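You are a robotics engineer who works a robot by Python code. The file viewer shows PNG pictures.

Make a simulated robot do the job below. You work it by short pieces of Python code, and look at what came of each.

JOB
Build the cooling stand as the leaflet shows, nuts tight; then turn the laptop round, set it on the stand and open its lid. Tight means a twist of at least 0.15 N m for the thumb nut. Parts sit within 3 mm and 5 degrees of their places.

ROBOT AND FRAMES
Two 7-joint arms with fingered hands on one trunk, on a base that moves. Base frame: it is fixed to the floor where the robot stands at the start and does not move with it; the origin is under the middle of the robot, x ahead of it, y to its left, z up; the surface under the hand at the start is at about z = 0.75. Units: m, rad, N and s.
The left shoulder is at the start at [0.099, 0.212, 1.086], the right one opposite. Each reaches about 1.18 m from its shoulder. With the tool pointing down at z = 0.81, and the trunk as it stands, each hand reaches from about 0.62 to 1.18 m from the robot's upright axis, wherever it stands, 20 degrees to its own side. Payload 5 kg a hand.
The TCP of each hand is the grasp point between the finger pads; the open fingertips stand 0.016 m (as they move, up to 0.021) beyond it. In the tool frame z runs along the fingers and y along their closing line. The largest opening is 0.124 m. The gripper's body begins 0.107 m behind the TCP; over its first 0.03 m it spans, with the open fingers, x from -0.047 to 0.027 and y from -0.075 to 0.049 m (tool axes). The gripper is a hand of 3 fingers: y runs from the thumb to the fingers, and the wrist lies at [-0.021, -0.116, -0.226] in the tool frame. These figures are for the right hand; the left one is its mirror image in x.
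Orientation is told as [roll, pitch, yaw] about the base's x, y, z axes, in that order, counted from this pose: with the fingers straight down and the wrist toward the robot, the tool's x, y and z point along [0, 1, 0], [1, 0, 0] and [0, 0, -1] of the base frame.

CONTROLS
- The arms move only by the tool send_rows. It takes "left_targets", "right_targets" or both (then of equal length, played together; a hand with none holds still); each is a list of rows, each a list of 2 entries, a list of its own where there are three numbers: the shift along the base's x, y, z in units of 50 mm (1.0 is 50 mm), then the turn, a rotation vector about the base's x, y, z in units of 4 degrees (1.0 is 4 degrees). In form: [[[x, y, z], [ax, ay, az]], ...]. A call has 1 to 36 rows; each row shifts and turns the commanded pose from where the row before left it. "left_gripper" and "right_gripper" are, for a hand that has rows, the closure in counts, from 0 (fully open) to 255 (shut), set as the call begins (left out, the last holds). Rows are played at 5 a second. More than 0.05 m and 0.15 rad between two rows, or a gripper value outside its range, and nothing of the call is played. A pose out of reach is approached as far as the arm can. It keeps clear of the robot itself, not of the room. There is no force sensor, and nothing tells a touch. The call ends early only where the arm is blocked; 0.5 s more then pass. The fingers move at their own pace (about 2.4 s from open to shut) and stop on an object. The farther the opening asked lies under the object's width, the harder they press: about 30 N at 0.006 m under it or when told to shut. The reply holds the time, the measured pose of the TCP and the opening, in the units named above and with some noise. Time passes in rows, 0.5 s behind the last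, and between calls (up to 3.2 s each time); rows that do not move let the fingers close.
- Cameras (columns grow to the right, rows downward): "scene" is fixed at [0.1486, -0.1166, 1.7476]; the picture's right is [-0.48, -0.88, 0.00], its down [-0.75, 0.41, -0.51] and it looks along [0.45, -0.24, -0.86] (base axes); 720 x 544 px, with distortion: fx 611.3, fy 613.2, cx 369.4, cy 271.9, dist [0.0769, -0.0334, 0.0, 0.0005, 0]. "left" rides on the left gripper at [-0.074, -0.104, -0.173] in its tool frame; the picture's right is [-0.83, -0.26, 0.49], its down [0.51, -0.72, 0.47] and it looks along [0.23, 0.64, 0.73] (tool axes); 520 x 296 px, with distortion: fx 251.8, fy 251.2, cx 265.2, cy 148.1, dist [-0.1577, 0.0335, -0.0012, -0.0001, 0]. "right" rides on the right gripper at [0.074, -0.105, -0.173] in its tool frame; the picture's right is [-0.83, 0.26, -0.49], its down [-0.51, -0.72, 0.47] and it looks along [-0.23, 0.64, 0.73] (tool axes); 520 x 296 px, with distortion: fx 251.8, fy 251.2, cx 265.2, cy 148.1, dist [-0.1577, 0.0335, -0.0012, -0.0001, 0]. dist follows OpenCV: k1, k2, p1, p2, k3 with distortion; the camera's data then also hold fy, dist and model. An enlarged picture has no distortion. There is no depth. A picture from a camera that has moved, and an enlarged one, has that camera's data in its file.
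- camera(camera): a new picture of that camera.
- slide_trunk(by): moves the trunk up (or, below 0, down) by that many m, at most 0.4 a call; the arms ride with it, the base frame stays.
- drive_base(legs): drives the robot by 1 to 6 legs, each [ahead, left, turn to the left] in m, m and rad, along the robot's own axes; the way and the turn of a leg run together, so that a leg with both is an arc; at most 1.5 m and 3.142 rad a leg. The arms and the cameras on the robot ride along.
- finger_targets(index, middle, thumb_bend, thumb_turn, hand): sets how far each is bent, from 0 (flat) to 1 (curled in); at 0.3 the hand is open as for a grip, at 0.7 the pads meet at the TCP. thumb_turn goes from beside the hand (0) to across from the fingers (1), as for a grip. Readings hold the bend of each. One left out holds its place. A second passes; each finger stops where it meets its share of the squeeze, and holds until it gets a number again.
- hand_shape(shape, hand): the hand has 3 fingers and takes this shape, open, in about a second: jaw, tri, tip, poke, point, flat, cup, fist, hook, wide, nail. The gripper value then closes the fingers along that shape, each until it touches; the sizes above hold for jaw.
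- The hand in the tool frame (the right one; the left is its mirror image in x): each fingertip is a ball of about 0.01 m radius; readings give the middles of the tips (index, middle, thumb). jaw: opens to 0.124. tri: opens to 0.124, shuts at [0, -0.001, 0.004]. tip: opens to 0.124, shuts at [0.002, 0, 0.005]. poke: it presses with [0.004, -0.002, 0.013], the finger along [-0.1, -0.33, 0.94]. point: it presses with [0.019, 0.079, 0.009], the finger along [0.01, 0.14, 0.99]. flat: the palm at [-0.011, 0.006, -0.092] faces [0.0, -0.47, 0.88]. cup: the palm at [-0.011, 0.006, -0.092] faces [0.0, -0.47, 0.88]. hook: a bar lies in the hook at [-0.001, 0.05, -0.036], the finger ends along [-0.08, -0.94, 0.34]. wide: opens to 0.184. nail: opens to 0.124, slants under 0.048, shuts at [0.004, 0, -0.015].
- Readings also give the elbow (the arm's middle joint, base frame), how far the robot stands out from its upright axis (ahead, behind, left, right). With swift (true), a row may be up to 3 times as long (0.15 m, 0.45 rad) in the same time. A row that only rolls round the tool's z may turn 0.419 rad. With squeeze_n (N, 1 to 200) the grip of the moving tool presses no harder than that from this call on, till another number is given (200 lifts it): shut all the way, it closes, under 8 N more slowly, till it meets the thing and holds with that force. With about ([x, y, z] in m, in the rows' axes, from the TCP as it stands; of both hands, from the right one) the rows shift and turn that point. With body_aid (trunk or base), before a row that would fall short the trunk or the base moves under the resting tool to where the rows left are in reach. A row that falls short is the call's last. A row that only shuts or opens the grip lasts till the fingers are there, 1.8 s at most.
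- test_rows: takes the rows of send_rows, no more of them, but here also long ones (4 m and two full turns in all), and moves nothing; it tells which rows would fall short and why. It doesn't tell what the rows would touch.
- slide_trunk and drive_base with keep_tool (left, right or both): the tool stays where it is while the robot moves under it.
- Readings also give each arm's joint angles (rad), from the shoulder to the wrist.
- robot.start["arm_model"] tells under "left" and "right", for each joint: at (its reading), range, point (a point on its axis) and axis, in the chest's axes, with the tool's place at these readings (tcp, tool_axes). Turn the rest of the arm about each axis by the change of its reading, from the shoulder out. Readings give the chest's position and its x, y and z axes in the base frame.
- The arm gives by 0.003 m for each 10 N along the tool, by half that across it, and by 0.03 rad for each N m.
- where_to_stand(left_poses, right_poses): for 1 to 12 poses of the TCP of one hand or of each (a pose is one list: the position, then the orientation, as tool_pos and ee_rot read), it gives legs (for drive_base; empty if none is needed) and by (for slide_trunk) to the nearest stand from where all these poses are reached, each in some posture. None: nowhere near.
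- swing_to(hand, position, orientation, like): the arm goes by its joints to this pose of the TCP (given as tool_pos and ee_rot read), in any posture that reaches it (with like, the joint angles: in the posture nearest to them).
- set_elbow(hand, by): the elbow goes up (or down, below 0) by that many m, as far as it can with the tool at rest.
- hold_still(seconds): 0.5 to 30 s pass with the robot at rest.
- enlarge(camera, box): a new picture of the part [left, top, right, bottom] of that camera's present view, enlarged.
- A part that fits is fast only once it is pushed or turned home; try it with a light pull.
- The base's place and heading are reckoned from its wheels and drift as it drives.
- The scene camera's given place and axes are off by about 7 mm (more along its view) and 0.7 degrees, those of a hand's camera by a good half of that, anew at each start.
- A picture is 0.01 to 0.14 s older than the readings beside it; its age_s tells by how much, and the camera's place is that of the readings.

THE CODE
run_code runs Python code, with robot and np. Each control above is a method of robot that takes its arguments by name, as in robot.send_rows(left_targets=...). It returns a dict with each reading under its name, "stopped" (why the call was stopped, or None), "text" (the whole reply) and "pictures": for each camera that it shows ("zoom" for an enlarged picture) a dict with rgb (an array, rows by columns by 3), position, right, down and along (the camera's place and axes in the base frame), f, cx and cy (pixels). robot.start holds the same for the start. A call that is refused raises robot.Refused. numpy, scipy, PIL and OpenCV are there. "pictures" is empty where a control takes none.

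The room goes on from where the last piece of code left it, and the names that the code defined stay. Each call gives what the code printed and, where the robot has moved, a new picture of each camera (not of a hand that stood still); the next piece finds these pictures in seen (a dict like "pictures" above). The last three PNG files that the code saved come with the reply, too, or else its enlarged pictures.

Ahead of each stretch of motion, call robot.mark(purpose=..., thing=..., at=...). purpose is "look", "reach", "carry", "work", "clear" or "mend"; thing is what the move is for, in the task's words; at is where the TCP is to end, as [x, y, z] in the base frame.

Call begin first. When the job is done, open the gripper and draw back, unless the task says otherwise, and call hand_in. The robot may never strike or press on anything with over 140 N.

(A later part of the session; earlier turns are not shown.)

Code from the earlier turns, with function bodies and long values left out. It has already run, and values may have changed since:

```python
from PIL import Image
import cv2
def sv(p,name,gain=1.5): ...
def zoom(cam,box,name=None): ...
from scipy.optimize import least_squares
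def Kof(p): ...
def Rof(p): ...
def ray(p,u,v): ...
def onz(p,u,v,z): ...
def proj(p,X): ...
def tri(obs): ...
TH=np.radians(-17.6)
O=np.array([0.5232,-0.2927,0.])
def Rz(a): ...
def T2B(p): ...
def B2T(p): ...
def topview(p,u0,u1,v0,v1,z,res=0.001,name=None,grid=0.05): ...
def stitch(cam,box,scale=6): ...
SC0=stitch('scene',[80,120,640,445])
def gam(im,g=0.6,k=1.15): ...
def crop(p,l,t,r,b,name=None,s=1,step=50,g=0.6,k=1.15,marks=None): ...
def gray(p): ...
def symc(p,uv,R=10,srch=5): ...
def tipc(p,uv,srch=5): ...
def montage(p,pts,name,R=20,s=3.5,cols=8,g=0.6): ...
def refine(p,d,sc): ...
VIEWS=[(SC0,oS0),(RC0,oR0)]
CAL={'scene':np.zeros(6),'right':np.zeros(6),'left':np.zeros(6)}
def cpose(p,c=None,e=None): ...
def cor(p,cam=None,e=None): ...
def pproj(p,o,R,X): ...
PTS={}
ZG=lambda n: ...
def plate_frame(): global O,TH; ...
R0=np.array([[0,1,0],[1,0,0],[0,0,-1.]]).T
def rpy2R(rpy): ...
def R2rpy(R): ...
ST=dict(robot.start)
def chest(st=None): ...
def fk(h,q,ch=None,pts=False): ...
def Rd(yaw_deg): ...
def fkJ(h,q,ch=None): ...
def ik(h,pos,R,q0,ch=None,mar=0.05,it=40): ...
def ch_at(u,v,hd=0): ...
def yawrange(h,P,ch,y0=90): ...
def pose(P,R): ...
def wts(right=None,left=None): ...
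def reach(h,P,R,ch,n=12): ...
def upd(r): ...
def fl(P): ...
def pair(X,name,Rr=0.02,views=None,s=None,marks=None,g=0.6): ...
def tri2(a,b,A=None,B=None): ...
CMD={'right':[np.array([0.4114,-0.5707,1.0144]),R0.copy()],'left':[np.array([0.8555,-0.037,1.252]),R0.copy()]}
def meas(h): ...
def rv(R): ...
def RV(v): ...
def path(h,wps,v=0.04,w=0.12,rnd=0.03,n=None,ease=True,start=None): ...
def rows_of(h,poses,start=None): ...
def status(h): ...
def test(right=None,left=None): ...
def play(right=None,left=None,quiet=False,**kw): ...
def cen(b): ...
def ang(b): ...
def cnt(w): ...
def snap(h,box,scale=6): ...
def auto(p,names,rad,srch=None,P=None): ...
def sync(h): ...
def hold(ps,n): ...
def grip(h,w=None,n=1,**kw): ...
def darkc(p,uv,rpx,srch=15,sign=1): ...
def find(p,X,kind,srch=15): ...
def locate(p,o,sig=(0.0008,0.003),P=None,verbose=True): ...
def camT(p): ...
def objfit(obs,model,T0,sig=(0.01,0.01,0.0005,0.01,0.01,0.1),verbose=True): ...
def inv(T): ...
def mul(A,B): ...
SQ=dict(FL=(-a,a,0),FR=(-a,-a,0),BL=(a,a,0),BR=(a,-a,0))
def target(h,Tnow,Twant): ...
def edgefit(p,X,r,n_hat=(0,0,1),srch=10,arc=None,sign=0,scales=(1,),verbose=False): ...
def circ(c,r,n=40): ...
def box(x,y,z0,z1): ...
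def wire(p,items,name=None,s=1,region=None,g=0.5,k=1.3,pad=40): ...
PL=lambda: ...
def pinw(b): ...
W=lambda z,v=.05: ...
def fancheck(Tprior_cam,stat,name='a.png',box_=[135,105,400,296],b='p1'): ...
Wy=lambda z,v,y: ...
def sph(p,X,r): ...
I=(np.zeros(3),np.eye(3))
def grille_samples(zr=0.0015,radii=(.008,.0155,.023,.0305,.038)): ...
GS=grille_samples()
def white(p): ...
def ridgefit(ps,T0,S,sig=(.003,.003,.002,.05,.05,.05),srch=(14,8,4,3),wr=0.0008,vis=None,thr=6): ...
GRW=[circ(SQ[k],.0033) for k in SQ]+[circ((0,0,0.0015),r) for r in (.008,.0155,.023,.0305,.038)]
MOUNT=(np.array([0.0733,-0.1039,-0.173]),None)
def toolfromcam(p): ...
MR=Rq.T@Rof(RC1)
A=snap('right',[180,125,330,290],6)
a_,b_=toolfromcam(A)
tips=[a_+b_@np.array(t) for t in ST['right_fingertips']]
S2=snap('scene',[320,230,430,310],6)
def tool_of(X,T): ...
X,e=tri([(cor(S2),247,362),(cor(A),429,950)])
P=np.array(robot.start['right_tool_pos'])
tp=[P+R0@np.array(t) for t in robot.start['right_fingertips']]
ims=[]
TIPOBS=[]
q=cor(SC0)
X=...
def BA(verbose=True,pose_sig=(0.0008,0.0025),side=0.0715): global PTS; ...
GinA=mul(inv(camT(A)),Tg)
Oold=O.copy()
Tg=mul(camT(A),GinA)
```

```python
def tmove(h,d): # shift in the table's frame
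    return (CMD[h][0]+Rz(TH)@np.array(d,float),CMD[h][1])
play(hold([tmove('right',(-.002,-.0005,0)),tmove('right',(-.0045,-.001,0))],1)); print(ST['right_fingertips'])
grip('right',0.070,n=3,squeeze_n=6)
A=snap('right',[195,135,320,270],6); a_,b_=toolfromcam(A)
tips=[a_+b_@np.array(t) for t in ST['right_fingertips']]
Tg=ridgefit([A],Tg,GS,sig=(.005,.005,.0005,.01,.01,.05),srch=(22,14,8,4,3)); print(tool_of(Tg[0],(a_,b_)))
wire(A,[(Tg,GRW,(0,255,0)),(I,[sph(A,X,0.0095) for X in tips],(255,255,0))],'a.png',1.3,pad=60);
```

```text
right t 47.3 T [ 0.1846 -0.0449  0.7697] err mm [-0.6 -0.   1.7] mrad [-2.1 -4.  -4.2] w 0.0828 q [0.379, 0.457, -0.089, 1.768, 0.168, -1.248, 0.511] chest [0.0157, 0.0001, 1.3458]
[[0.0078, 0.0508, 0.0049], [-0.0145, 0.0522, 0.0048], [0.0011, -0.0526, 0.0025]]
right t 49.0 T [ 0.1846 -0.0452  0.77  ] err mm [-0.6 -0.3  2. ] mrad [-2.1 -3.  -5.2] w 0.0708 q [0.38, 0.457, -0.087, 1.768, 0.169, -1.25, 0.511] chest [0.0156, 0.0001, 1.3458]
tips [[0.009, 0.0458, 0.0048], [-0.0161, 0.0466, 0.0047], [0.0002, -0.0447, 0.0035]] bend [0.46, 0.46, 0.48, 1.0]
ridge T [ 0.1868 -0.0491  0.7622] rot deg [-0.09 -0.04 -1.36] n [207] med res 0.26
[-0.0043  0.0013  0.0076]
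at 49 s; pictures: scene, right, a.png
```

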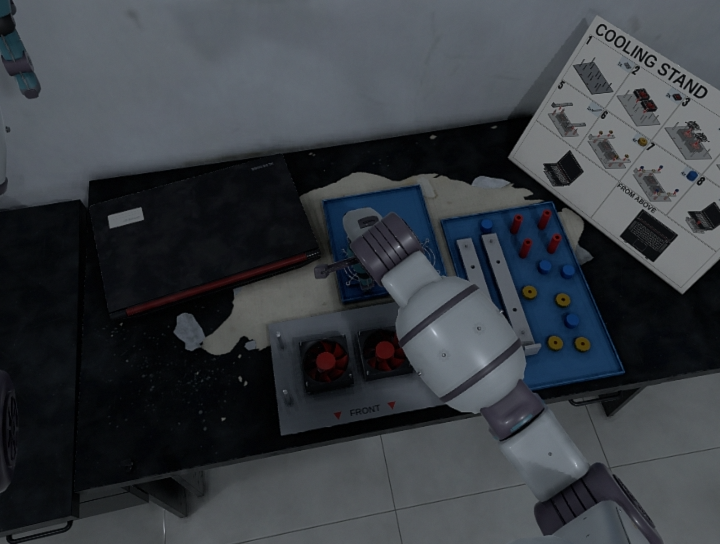

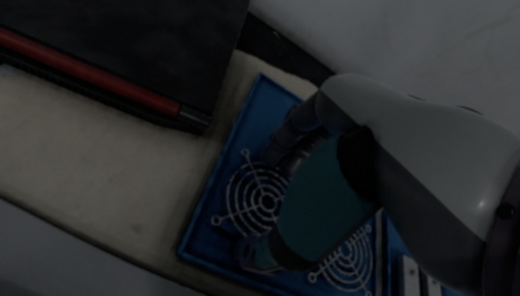

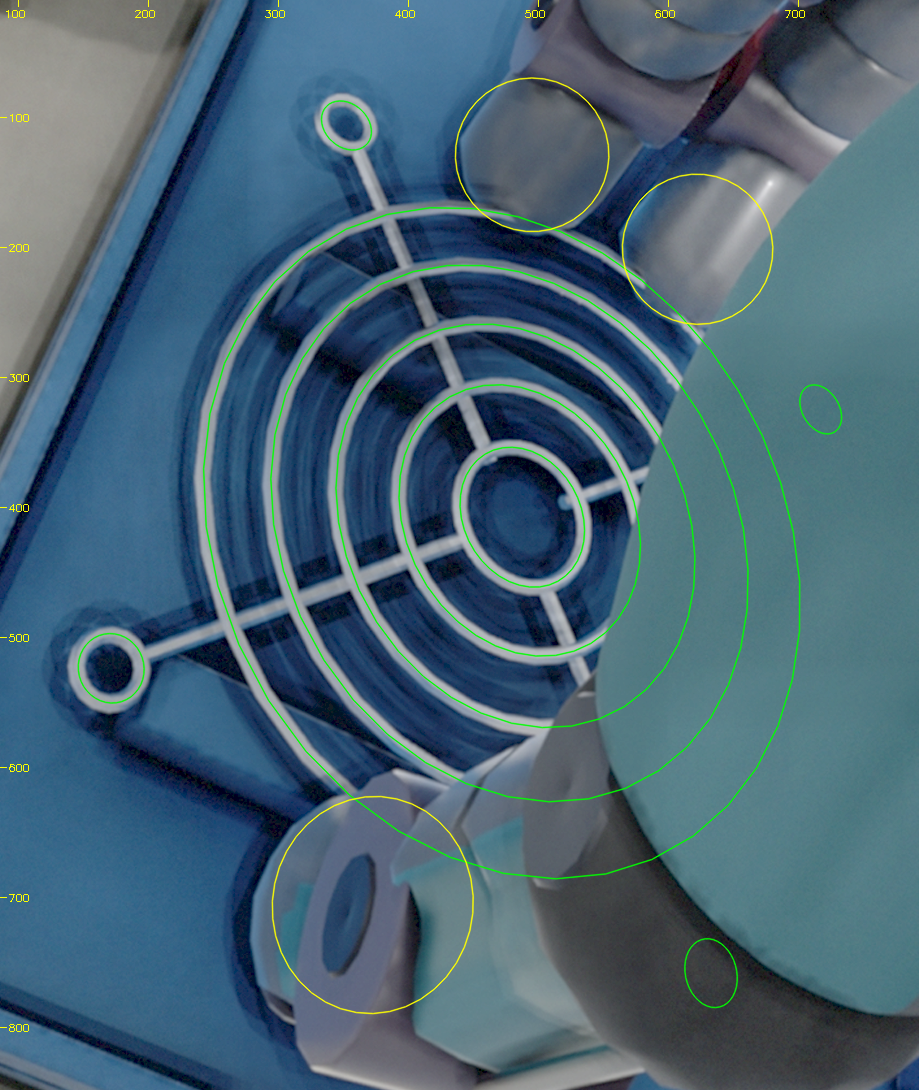

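```python
INCAM=mul(inv(camT(A)),Tg)
robot.mark(purpose='carry',thing='grille',at=fl(T2B([0,.05,.805])))
P0,Ra=CMD['right']
play(path('right',[(P0+[0,0,0.014],Ra)],v=0.004)); print(ST['right_fingertips'])
def gcheck(box_=[195,135,320,270],name='a.png',sig=(.003,.003,.002,.05,.05,.05),extra=[]):
    global A,Tg
    A=snap('right',box_,6); a_,b_=toolfromcam(A)
    tips=[a_+b_@np.array(t) for t in ST['right_fingertips']]
    Tg=ridgefit([A],mul(camT(A),INCAM),GS,sig=sig,srch=(18,12,8,4,3)); print('in tool',tool_of(Tg[0],(a_,b_)))
    wire(A,[(Tg,GRW,(0,255,0)),(I,[sph(A,X,0.0095) for X in tips],(255,255,0))]+extra,name,1.2,pad=60)
gcheck()
```

```text
right t 50.6 T [ 0.1846 -0.0439  0.783 ] err mm [-0.6  1.   1. ] mrad [-2.  -1.  -5.1] w 0.0692 q [0.389, 0.463, -0.084, 1.785, 0.178, -1.278, 0.508] chest [0.0157, 0.0001, 1.3458]
[[0.0096, 0.0454, 0.0051], [-0.0156, 0.0442, 0.0051], [0.0002, -0.0447, 0.0035]]
ridge T [ 0.1848 -0.0442  0.7846] rot deg [ 5.15  6.77 -6.41] n [40] med res 0.76
in tool [-0.0004 -0.0017 -0.0014]
at 51 s; pictures: scene, right, a.png
```

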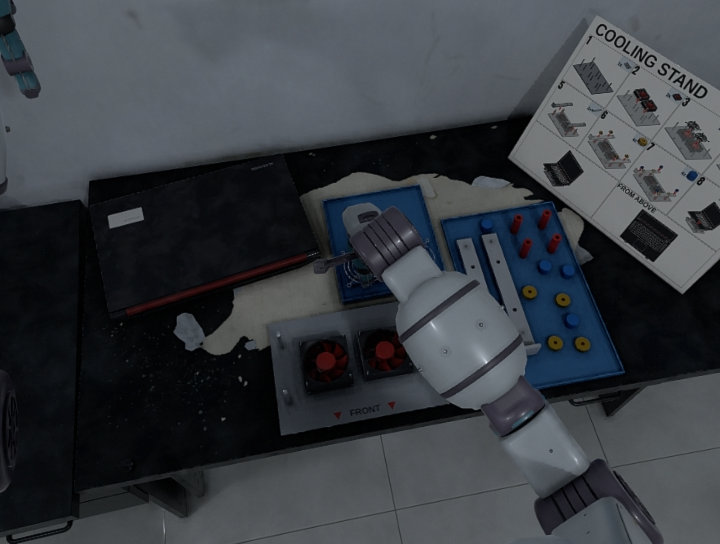

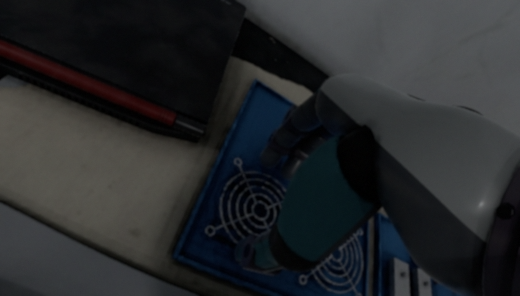

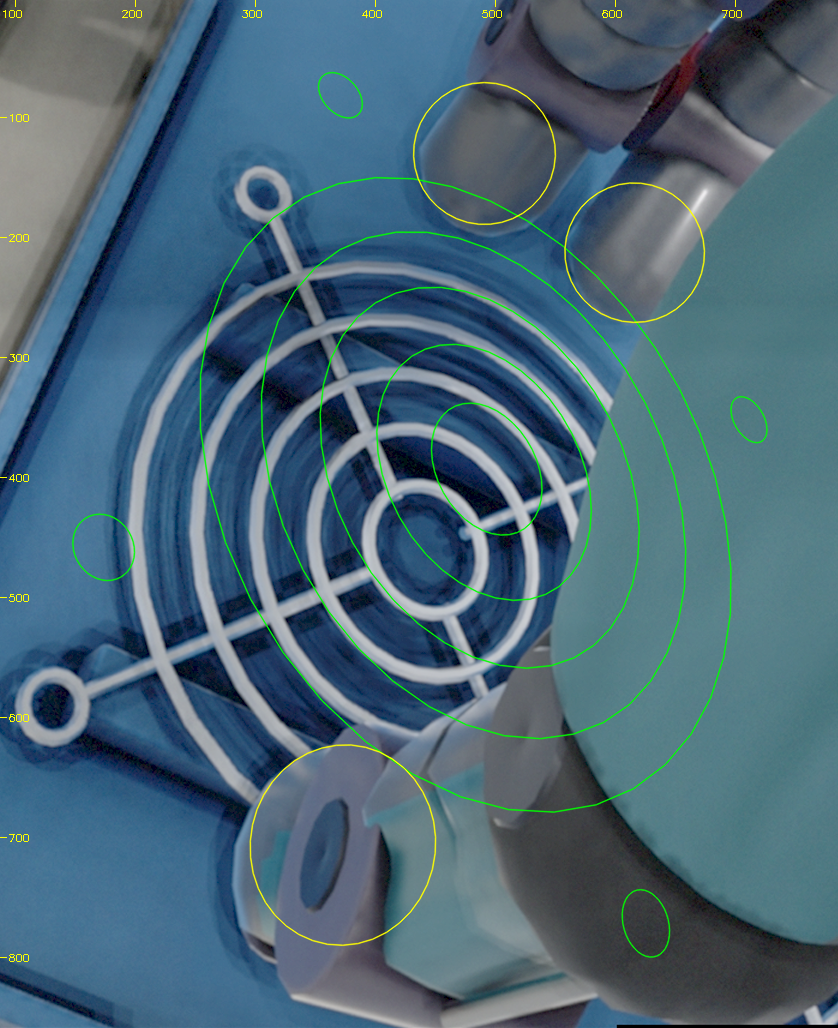

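```python
Tg=ridgefit([A],(T2B([.184,-.049,PTS['g1FL'][2]]),Rz(TH-0.024)),GS,sig=(.005,.005,.0005,.01,.01,.05),srch=(22,14,8,4,3))
S2=snap('scene',[320,230,430,310],6)
print('rim inner',B2T(onz(cor(S2),200,404,0.76)))
crop(S2,0,100,500,500,'a.png',2.4,50,0.5,1.4,marks=[[200,404],[200,327]])
print(ST['right_bend'],ST['right_grip_width'])
```

```text
ridge T [ 0.1836 -0.0487  0.7629] rot deg [-0.03  0.01  0.07] n [220] med res 0.25
rim inner [ 0.1231 -0.0175  0.76  ]
[0.47, 0.48, 0.48, 1.0] 0.0692
at 51 s; pictures: a.png
```

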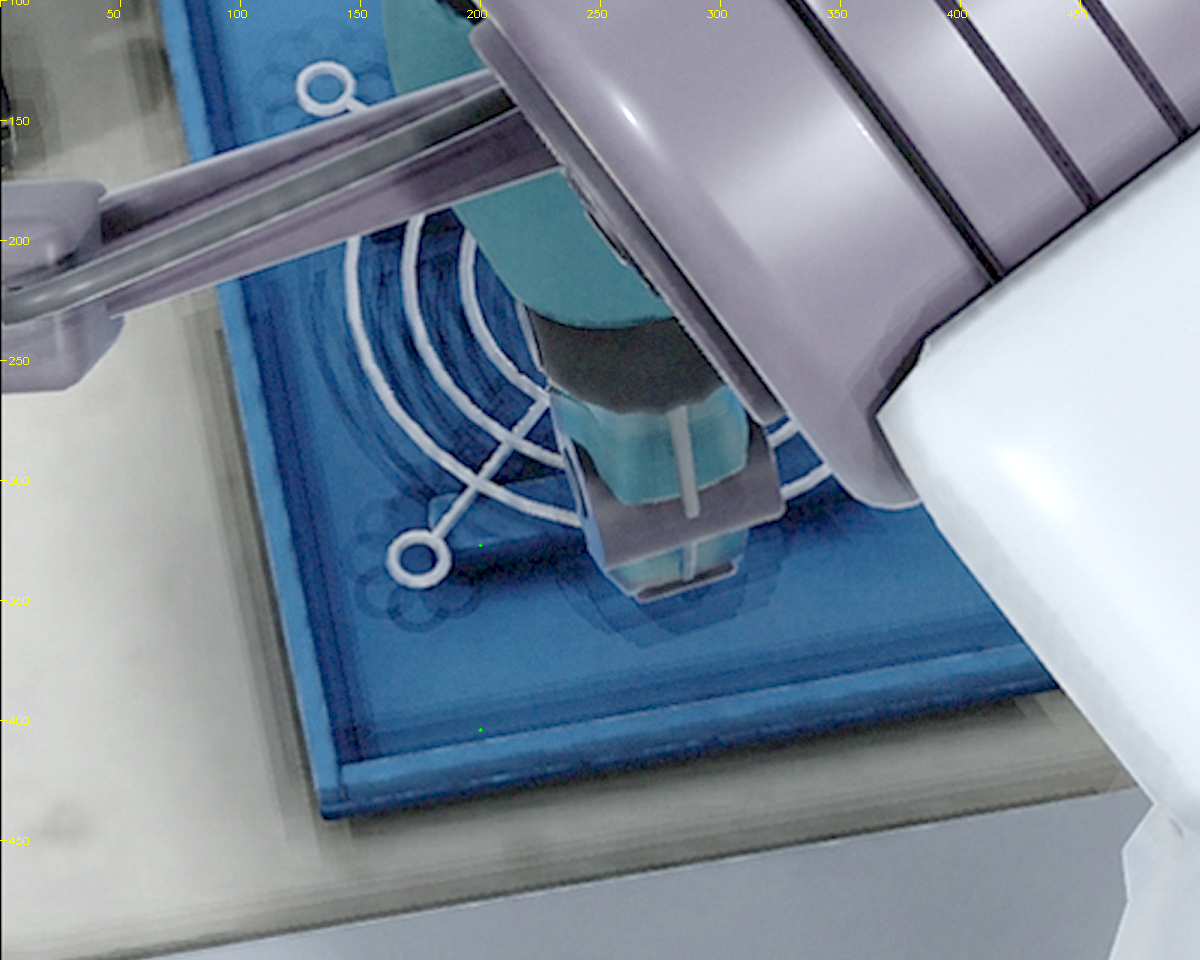

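```python
Rg=Rd(0); G=Tg[0]+Rg@[0.0035,-0.0015,-0.005]
robot.mark(purpose='mend',thing='grille',at=fl(G))
sync('right')
play(hold(path('right',[(G+[0,0,0.012],Rg),(G-[0,0,0.002],Rg)],v=0.005,rnd=0.002),1),right_gripper=cnt(0.081)); print(ST['right_fingertips'])
INCAM=None
def gcheck(prior,box_=[195,135,320,270],name='a.png',sig=(.003,.003,.002,.05,.05,.05),extra=[],srch=(18,12,8,4,3)):
    global A,Tg
    A=snap('right',box_,6); a_,b_=toolfromcam(A)
    tips=[a_+b_@np.array(t) for t in ST['right_fingertips']]
    Tg=ridgefit([A],prior if prior is not None else mul(camT(A),INCAM),GS,sig=sig,srch=srch); print('in tool',tool_of(Tg[0],(a_,b_)),'tips',ST['right_fingertips'])
    wire(A,[(Tg,GRW,(0,255,0)),(I,[sph(A,X,0.0095) for X in tips],(255,255,0))]+extra,name,1.2,pad=60)
gcheck(Tg)
```

```text
right t 52.4 T [ 0.182  -0.0458  0.7694] err mm [-0.2 -0.6  3.5] mrad [-2.  -5.  -0.9] w 0.0813 q [0.374, 0.466, -0.086, 1.77, 0.187, -1.237, 0.49] chest [0.0141, -0.0001, 1.3457]
[[0.0089, 0.0504, 0.0046], [-0.0158, 0.0493, 0.0047], [-0.0007, -0.051, 0.0045]]
ridge T [ 0.1835 -0.0503  0.7617] rot deg [-0.04 -0.22  0.09] n [218] med res 0.26
in tool [-0.0033 -0.0006  0.0074] tips [[0.0089, 0.0504, 0.0046], [-0.0158, 0.0493, 0.0047], [-0.0007, -0.051, 0.0045]]
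at 52 s; pictures: scene, right, a.png
```

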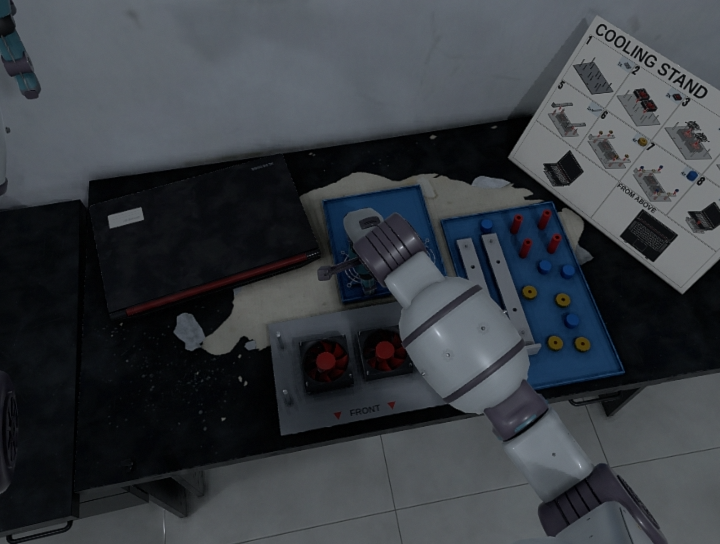

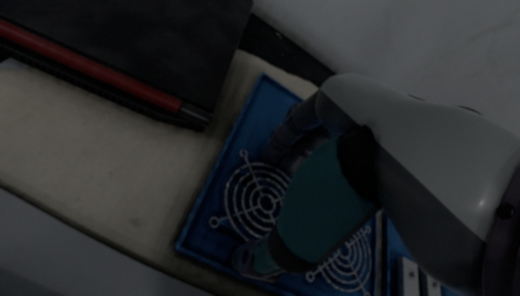

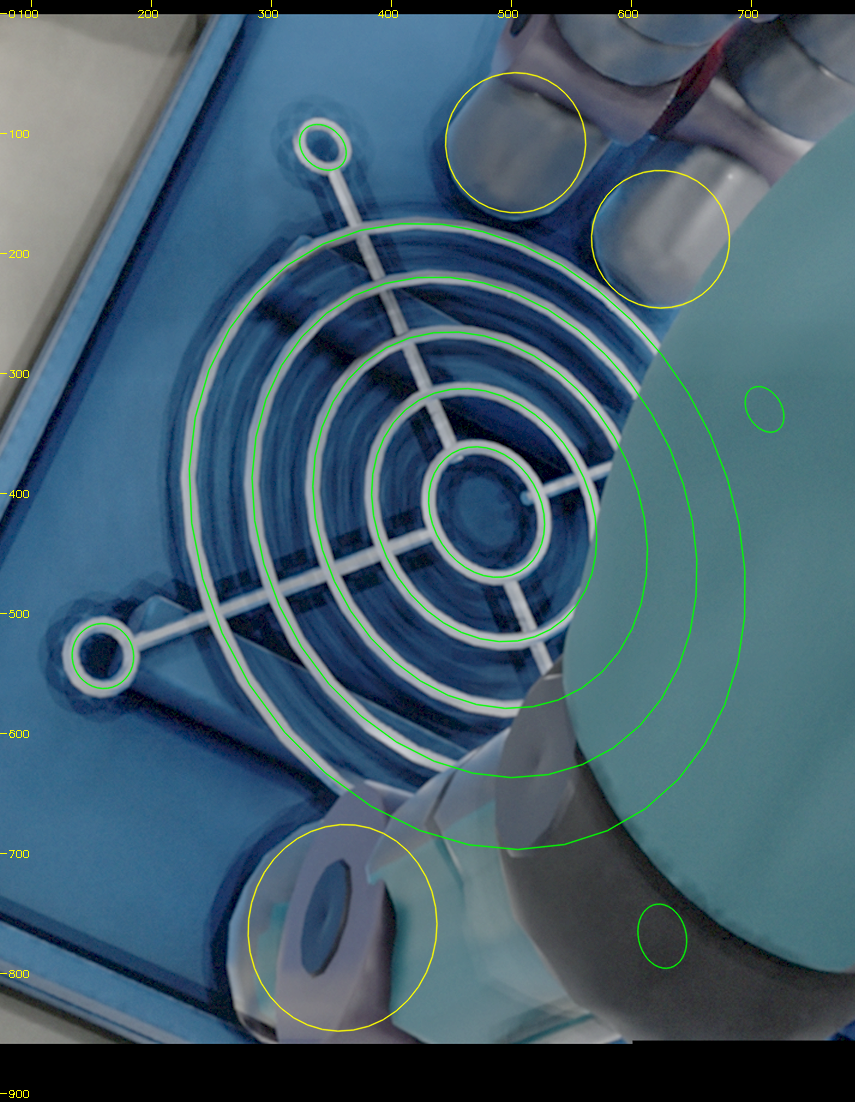

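```python
def rot_about(T,pt,vec):
    Rr=RV(vec); return pt+Rr@(T[0]-pt),Rr@T[1]
vleft=Rz(TH)@[0,1,0]; fw=Rz(TH)@[1,0,0]
P0,Ra=CMD['right']
T1=rot_about((P0+fw*0.001+[0,0,0.001],Ra),P0+Ra@[0,0.05,0.015],vleft*np.radians(-2))
play(hold(path('right',[T1],n=2),1)); print(ST['right_fingertips'])
grip('right',None,n=3,squeeze_n=5)
gcheck(Tg)
```

```text
right t 53.5 T [ 0.1823 -0.0452  0.7696] err mm [-0.3  0.   4.4] mrad [-0.  18.9  2.1] w 0.0813 q [0.368, 0.464, -0.084, 1.773, 0.185, -1.223, 0.49] chest [0.0141, -0.0002, 1.3457]
[[0.0089, 0.0504, 0.0046], [-0.0158, 0.0493, 0.0047], [-0.0013, -0.0519, 0.0032]]
right t 54.9 T [ 0.1808 -0.0455  0.7694] err mm [-1.8 -0.3  4.2] mrad [ 4.  22.9  0.2] w 0.0703 q [0.367, 0.464, -0.084, 1.775, 0.185, -1.225, 0.492] chest [0.0137, 0.0001, 1.3457]
tips [[0.0083, 0.0419, 0.0054], [-0.0162, 0.0419, 0.0049], [-0.0012, -0.0505, 0.0027]] bend [0.49, 0.49, 0.46, 1.0]
ridge T [ 0.1796 -0.0489  0.7621] rot deg [ 0.04 -0.24 -0.25] n [218] med res 0.26
in tool [-0.0037 -0.0031  0.0078] tips [[0.0083, 0.0419, 0.0054], [-0.0162, 0.0419, 0.0049], [-0.0012, -0.0505, 0.0027]]
at 55 s; pictures: scene, right, a.png
```

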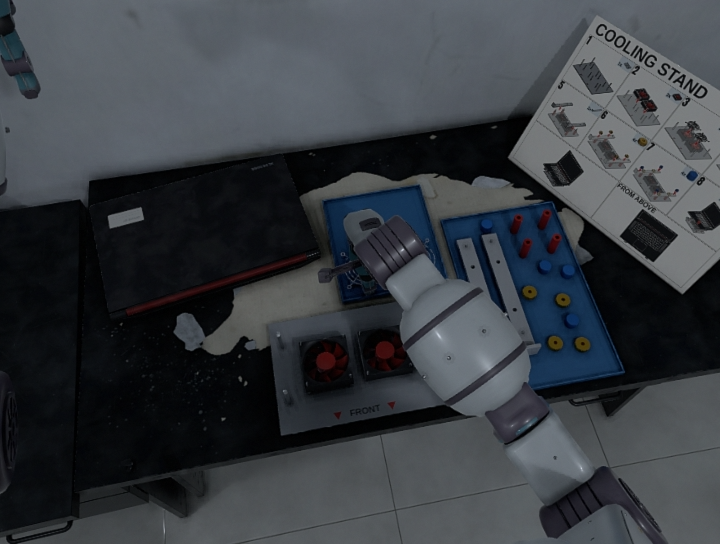

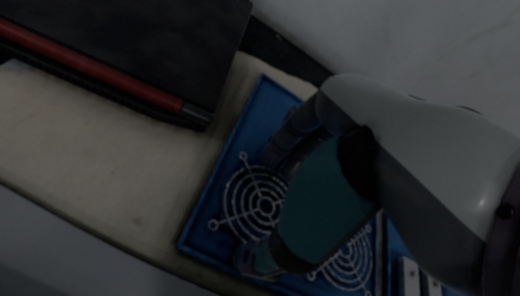

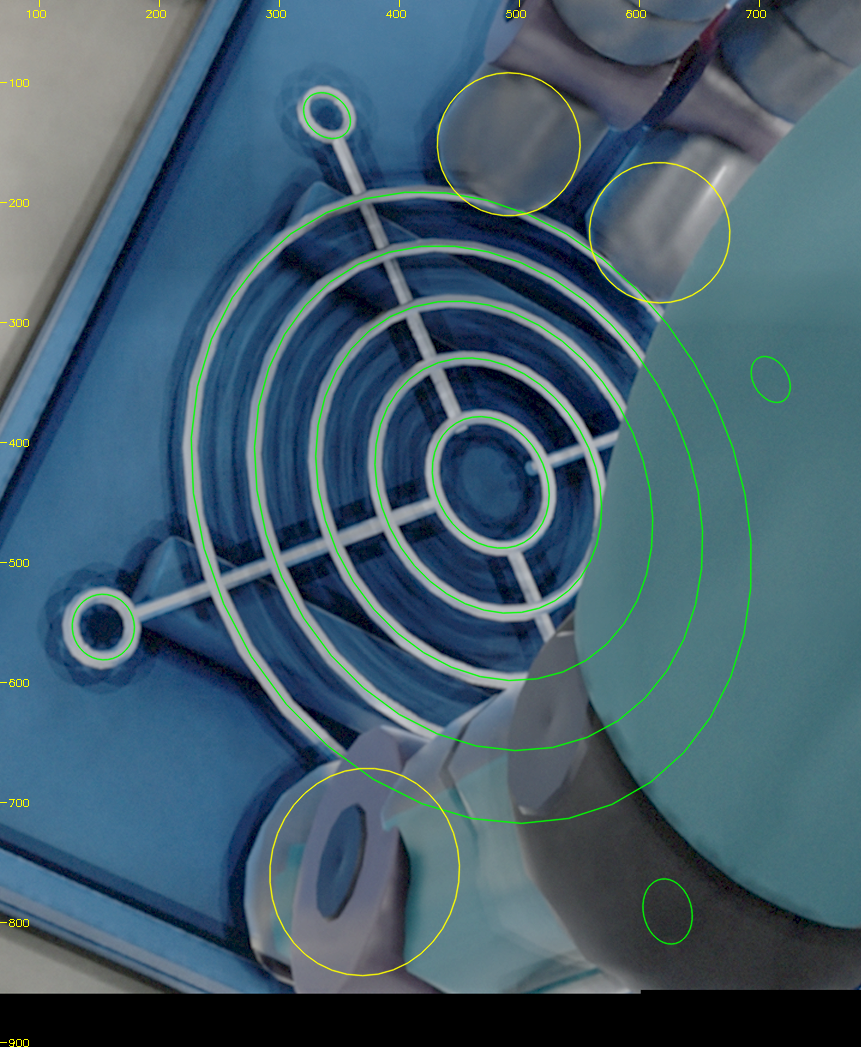

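```python
Pm,Rm=meas('right')
play(path('right',[(Pm+[0,0,0.003],Rm)],v=0.002,ease=False)); 
gcheck(Tg)
```

```text
right t 56.1 T [ 0.1806 -0.0468  0.7718] err mm [-0.2 -1.3 -0.6] mrad [1. 0. 2.] w 0.0697 q [0.367, 0.468, -0.08, 1.784, 0.194, -1.234, 0.49] chest [0.0164, -0.0, 1.3458]
ridge T [ 0.1804 -0.0506  0.7655] rot deg [ 0.46 -0.26 -0.15] n [218] med res 0.27
in tool [-0.0036 -0.0025  0.0084] tips [[0.0083, 0.0419, 0.0054], [-0.0164, 0.0428, 0.0053], [0.0012, -0.049, 0.0039]]
at 56 s; pictures: scene, right, a.png
```

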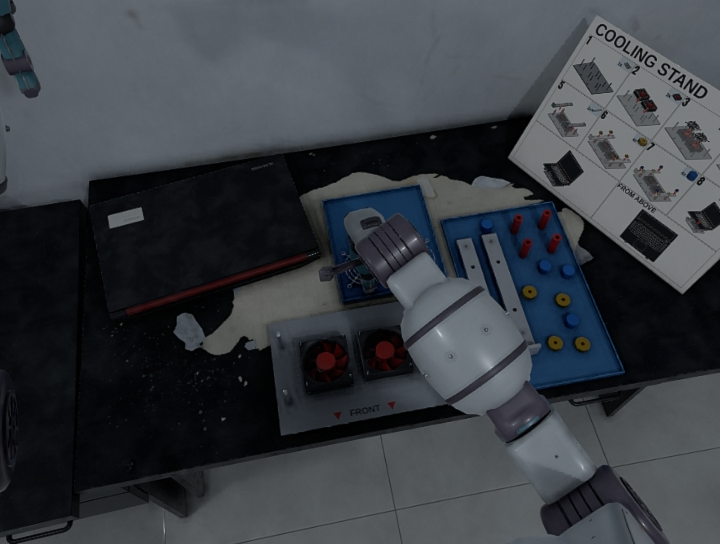

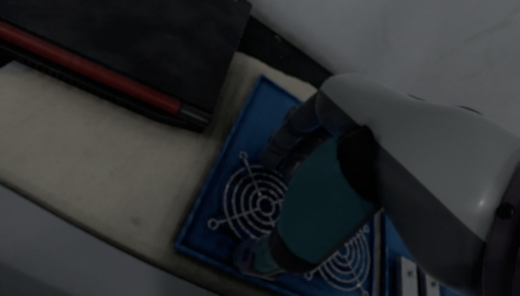

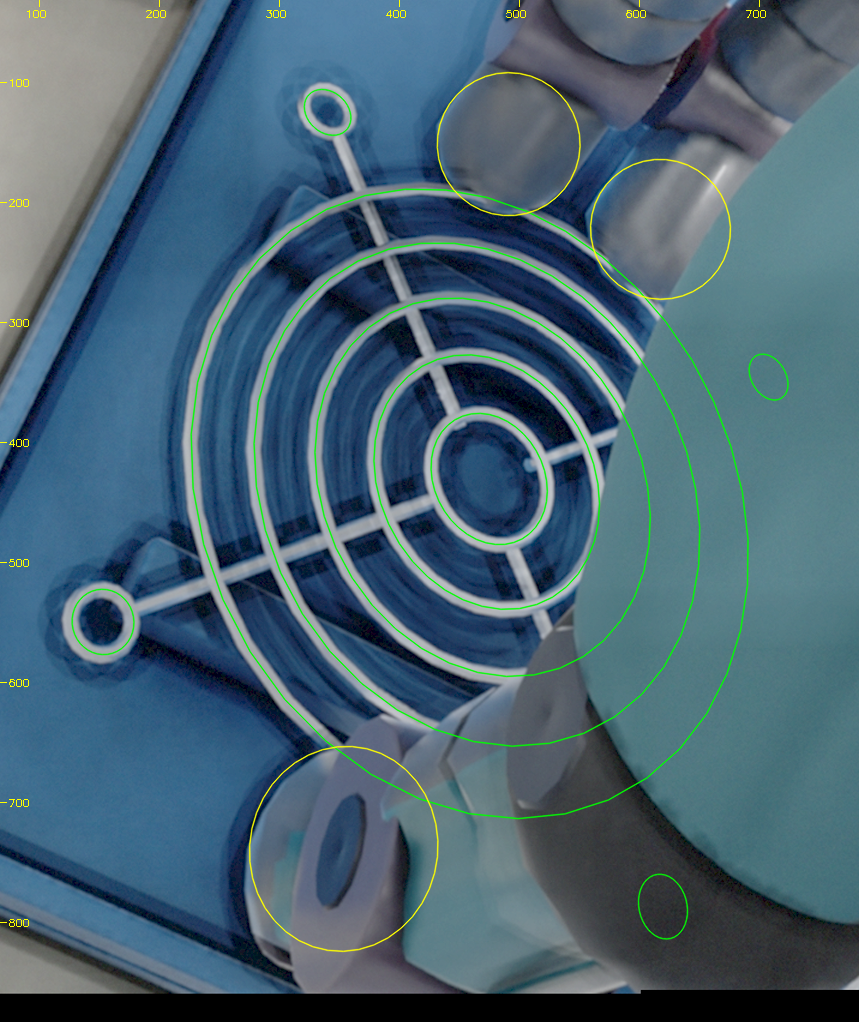

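```python
INCAM=mul(inv(camT(A)),Tg)
robot.mark(purpose='carry',thing='grille',at=fl(T2B([0,.05,.805])))
P0,Ra=CMD['right']
play(path('right',[(P0+[0,0,0.016],Ra)],v=0.008,ease=False)); 
gcheck(None)
```

```text
right t 57.1 T [ 0.1813 -0.0466  0.7872] err mm [ 0.5 -1.1 -1.2] mrad [1. 0. 2.] w 0.0697 q [0.374, 0.473, -0.075, 1.806, 0.201, -1.264, 0.489] chest [0.0163, -0.0, 1.3459]
ridge T [ 0.18   -0.051   0.7797] rot deg [ 0.42 -0.18 -0.23] n [217] med res 0.27
in tool [-0.0035 -0.0026  0.0081] tips [[0.0083, 0.0419, 0.0054], [-0.0164, 0.0428, 0.0053], [0.0012, -0.049, 0.0039]]
at 57 s; pictures: scene, right, a.png
```

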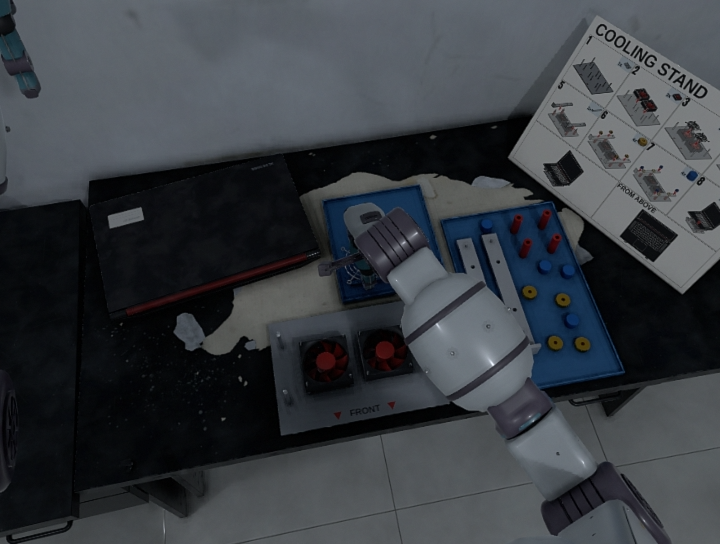

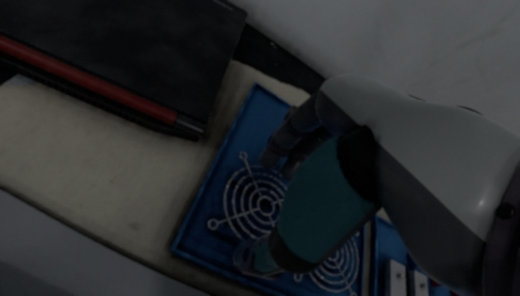

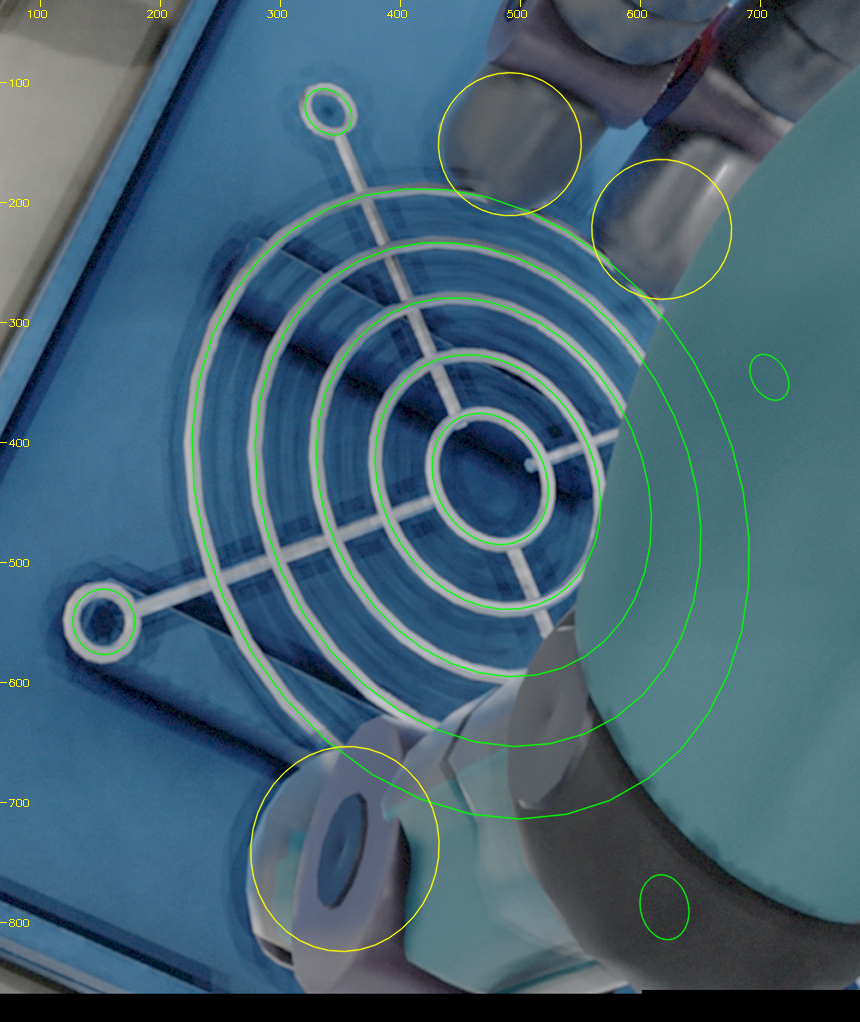

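```python
INCAM=mul(inv(camT(A)),Tg); zp=PTS['p1BL'][2]
Pt,Rt=target('right',Tg,W(zp+.004,.05))
P0,Ra=CMD['right']
play(hold(path('right',[(P0+[0,0,0.05],Ra),(Pt+[0,0,0.03],Rt),(Pt,Rt)],v=0.03,rnd=0.02),2))
A=snap('right',[135,95,400,296],6)
Tp=mul(camT(A),INCAM)
wire(A,[(Tp,GRW,(0,255,0)),(I,[circ(PTS[n],.001) for n in PTS if n[0] in 'pt'],(255,0,0))],'a.png',0.75,region=[0,0,A['rgb'].shape[1],A['rgb'].shape[0]]);
```

```text
right t 60.3 T [0.0017 0.0549 0.815 ] err mm [ 1.  -0.6  1.9] mrad [ 1.3 -2.1 -3.1] w 0.0395 q [0.157, 0.372, -0.225, 2.211, -0.063, -1.477, 0.663] chest [0.0161, 0.0001, 1.346]
at 61 s; pictures: scene, right, a.png
```

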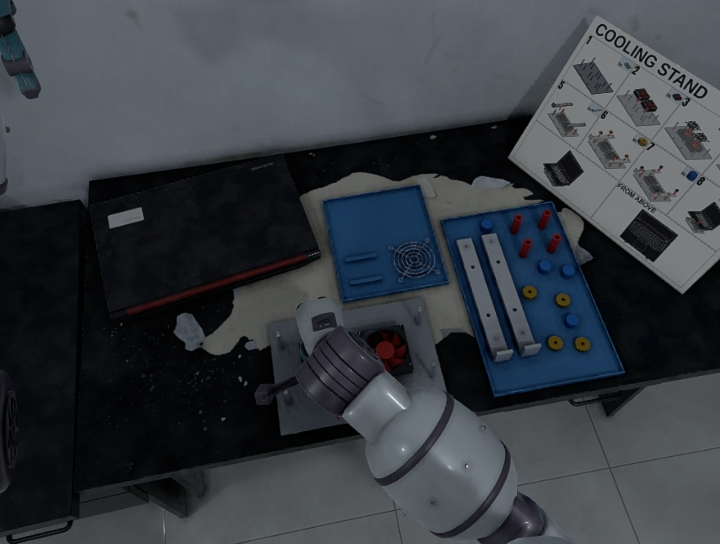

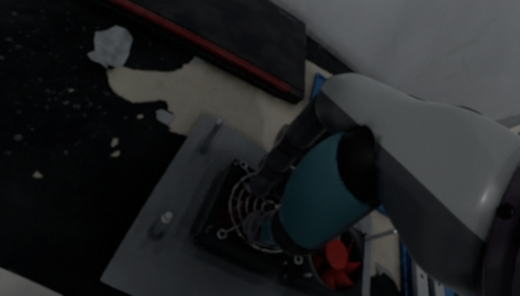

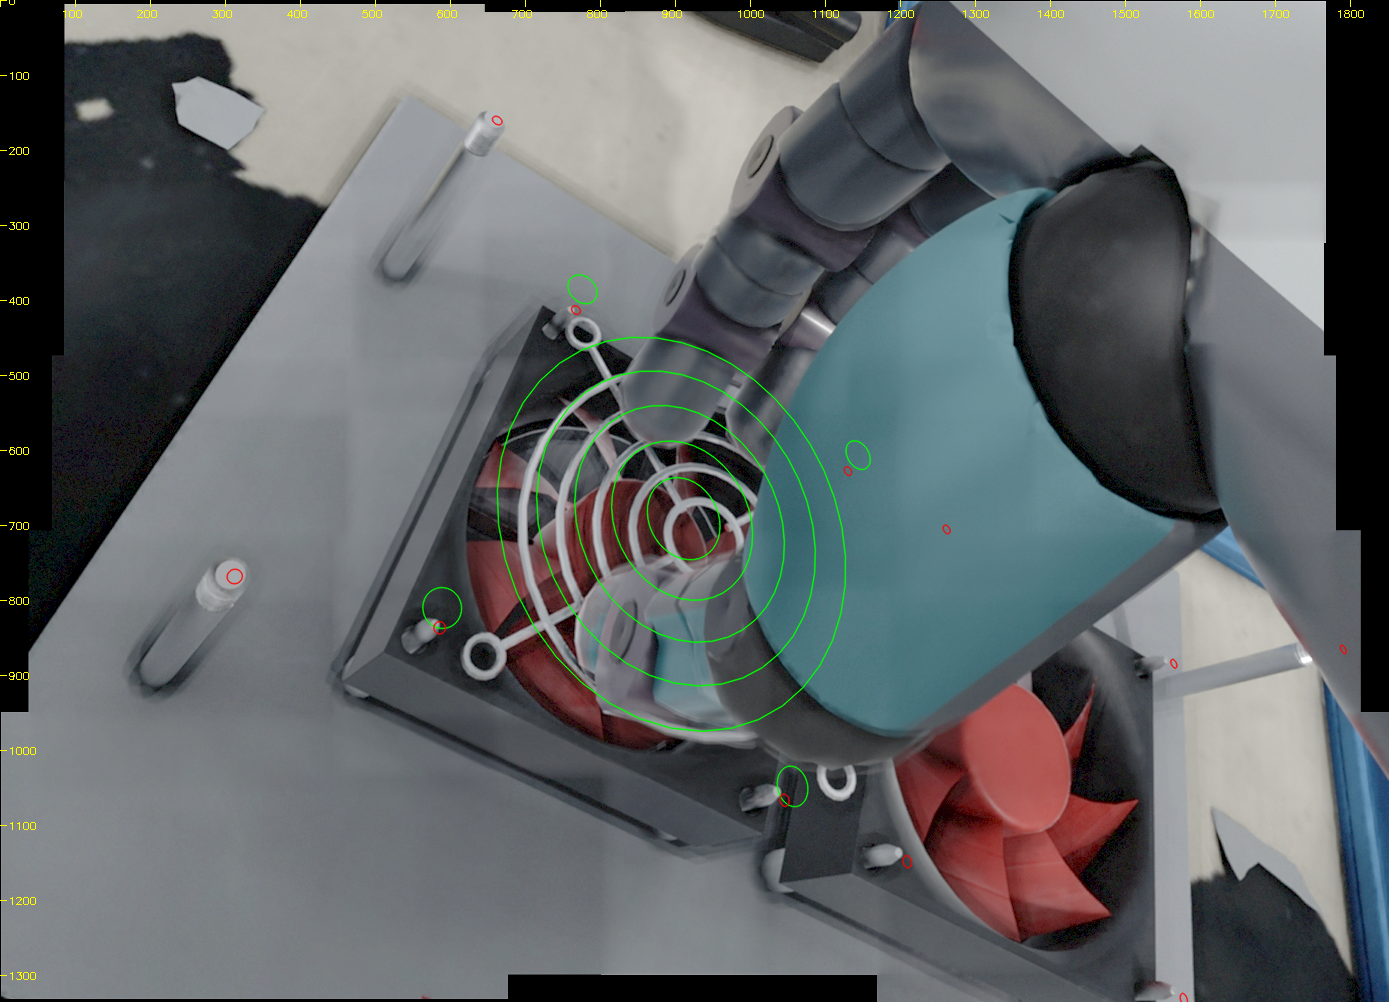

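```python
o={n:find(A,PTS[n],'p',20) for n in ['p1FR','p2FL','p2BR','p1FL']}; o['tFL']=edgefit(A,PTS['tFL'],.002); locate(A,o)
oe={k:symc(A,np.array(v)/.75,26,4) for k,v in dict(FL=(483,656),BL=(583,333)).items()}; oe['FR']=np.array([836,779])/.75
T0=objfit([(A,oe)],SQ,(T2B([0,.045,.8]),Rz(TH)),(.01,.01,.01,.1,.1,.1))
Tg=ridgefit([A],T0,GS,sig=(.003,.003,.003,.05,.05,.05),srch=(10,6,4,3))
a_,b_=toolfromcam(A); print('in tool',tool_of(Tg[0],(a_,b_)),ST['right_fingertips'],ST['right_bend'])
for k in SQ: print(k,B2T(Tg[0]+Tg[1]@SQ[k]))
tips=[a_+b_@np.array(t) for t in ST['right_fingertips']]
wire(A,[(Tg,GRW,(0,255,0)),(I,[sph(A,X,0.0095) for X in tips],(255,255,0))],'a.png',1.3,pad=100);
```

```text
view e [ 0.0007  0.0005 -0.0032  0.0053  0.0032 -0.0026] res px {'p1FR': 6.7, 'p2FL': 7.5, 'p2BR': 11.0, 'p1FL': 0.5, 'tFL': 4.5}
obj T [0.004  0.0417 0.7995] rot deg [-6.68 -1.    4.78] res px [0. 0. 0.]
ridge T [0.005  0.041  0.7977] rot deg [-7.53 -0.8   4.8 ] n [148] med res 0.53
in tool [-0.0143  0.0011  0.0165] [[0.0093, 0.024, 0.005], [-0.0152, 0.0305, 0.0035], [0.0002, -0.0328, 0.0042]] [0.6, 0.57, 0.56, 1.0]
FL [-0.0336  0.0733  0.7927]
FR [-0.0277  0.0027  0.8021]
BL [0.0376 0.0794 0.7933]
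BR [0.0435 0.0087 0.8027]
at 61 s; pictures: a.png
```

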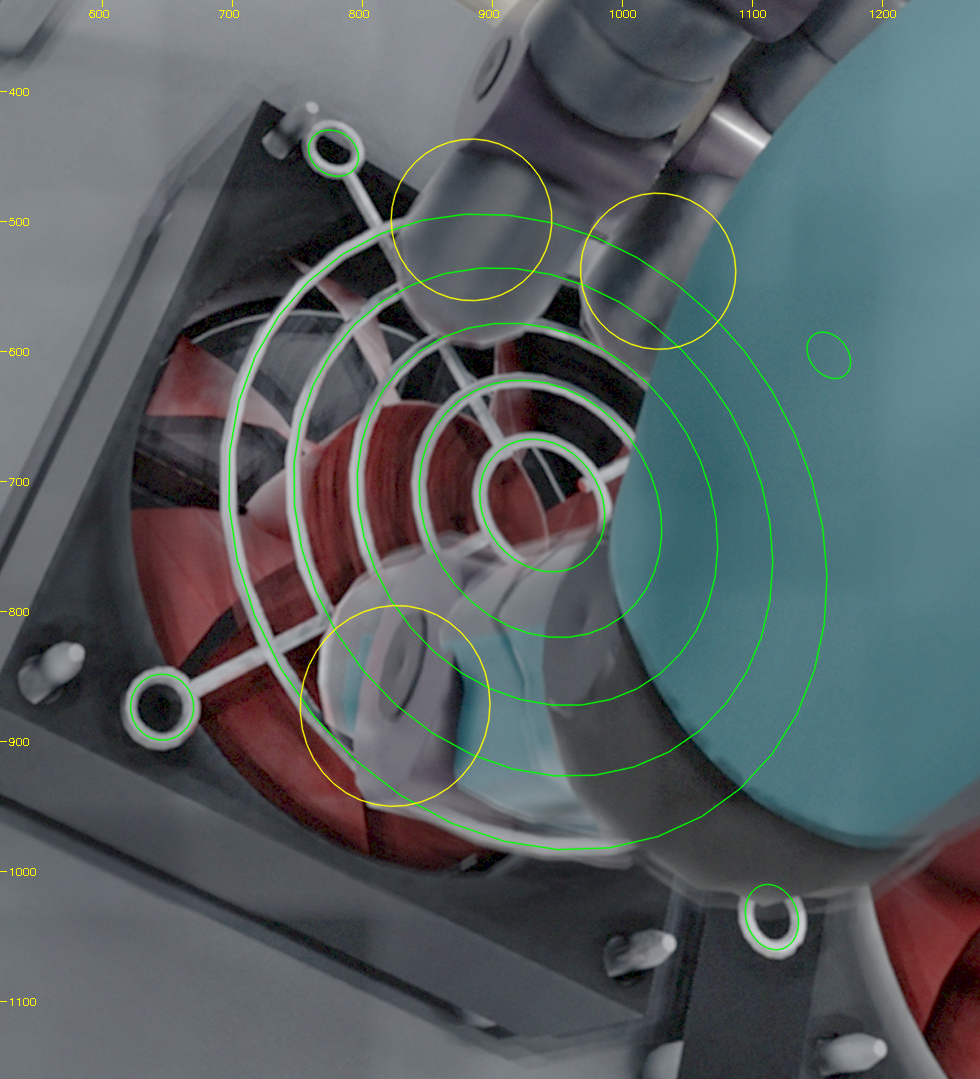

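```python
r=upd(robot.hold_still(seconds=0.5)); status('right'); print(ST['right_fingertips'],ST['right_bend'])
A=snap('right',[150,110,400,296],6); S2=snap('scene',[265,300,425,410],6)
o={n:find(A,PTS[n],'p',12) for n in ['p1FR','p2FL','p1FL','p1BL']}; o['tFL']=edgefit(A,PTS['tFL'],.002); locate(A,o); montage(A,o,'c.png',30,2.5)
Tg=ridgefit([A],Tg,GS,sig=(.003,.003,.003,.05,.05,.05),srch=(16,10,6,4,3))
for k in SQ: print(k,B2T(Tg[0]+Tg[1]@SQ[k]))
a_,b_=toolfromcam(A); tips=[a_+b_@np.array(t) for t in ST['right_fingertips']]
wire(A,[(Tg,GRW,(0,255,0)),(I,[sph(A,X,0.0095) for X in tips],(255,255,0))],'a.png',1.3,pad=100);
wire(S2,[(Tg,GRW,(0,255,0)),(I,[circ(PTS[n],.001) for n in PTS if n[0] in 'pt'],(255,0,0))],'b.png',1.2,pad=60);
```

```text
right t 62.0 T [0.002  0.0529 0.8134] err mm [ 1.2 -2.7  0.3] mrad [-0.7  1.9 -4.1] w 0.0001 q [0.155, 0.372, -0.223, 2.211, -0.058, -1.478, 0.663] chest [0.0161, 0.0001, 1.3459]
[[0.0083, 0.0056, 0.0048], [-0.0148, 0.0081, 0.0037], [0.0, -0.0087, 0.0029]] [0.71, 0.71, 0.7, 1.0]
view e [-0.001   0.0027 -0.0036  0.0162  0.0092  0.0128] res px {'p1FR': 1.7, 'p2FL': 1.8, 'p1FL': 4.2, 'p1BL': 7.4, 'tFL': 1.4}
ridge T [0.0041 0.041  0.799 ] rot deg [-4.15 -4.07  4.34] n [141] med res 0.48
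FL [-0.0341  0.0737  0.7939]
FR [-0.0289  0.0026  0.7993]
BL [0.037  0.0793 0.7988]
BR [0.0422 0.0082 0.8041]
at 62 s; pictures: scene, right, c.png, a.png, b.png
```

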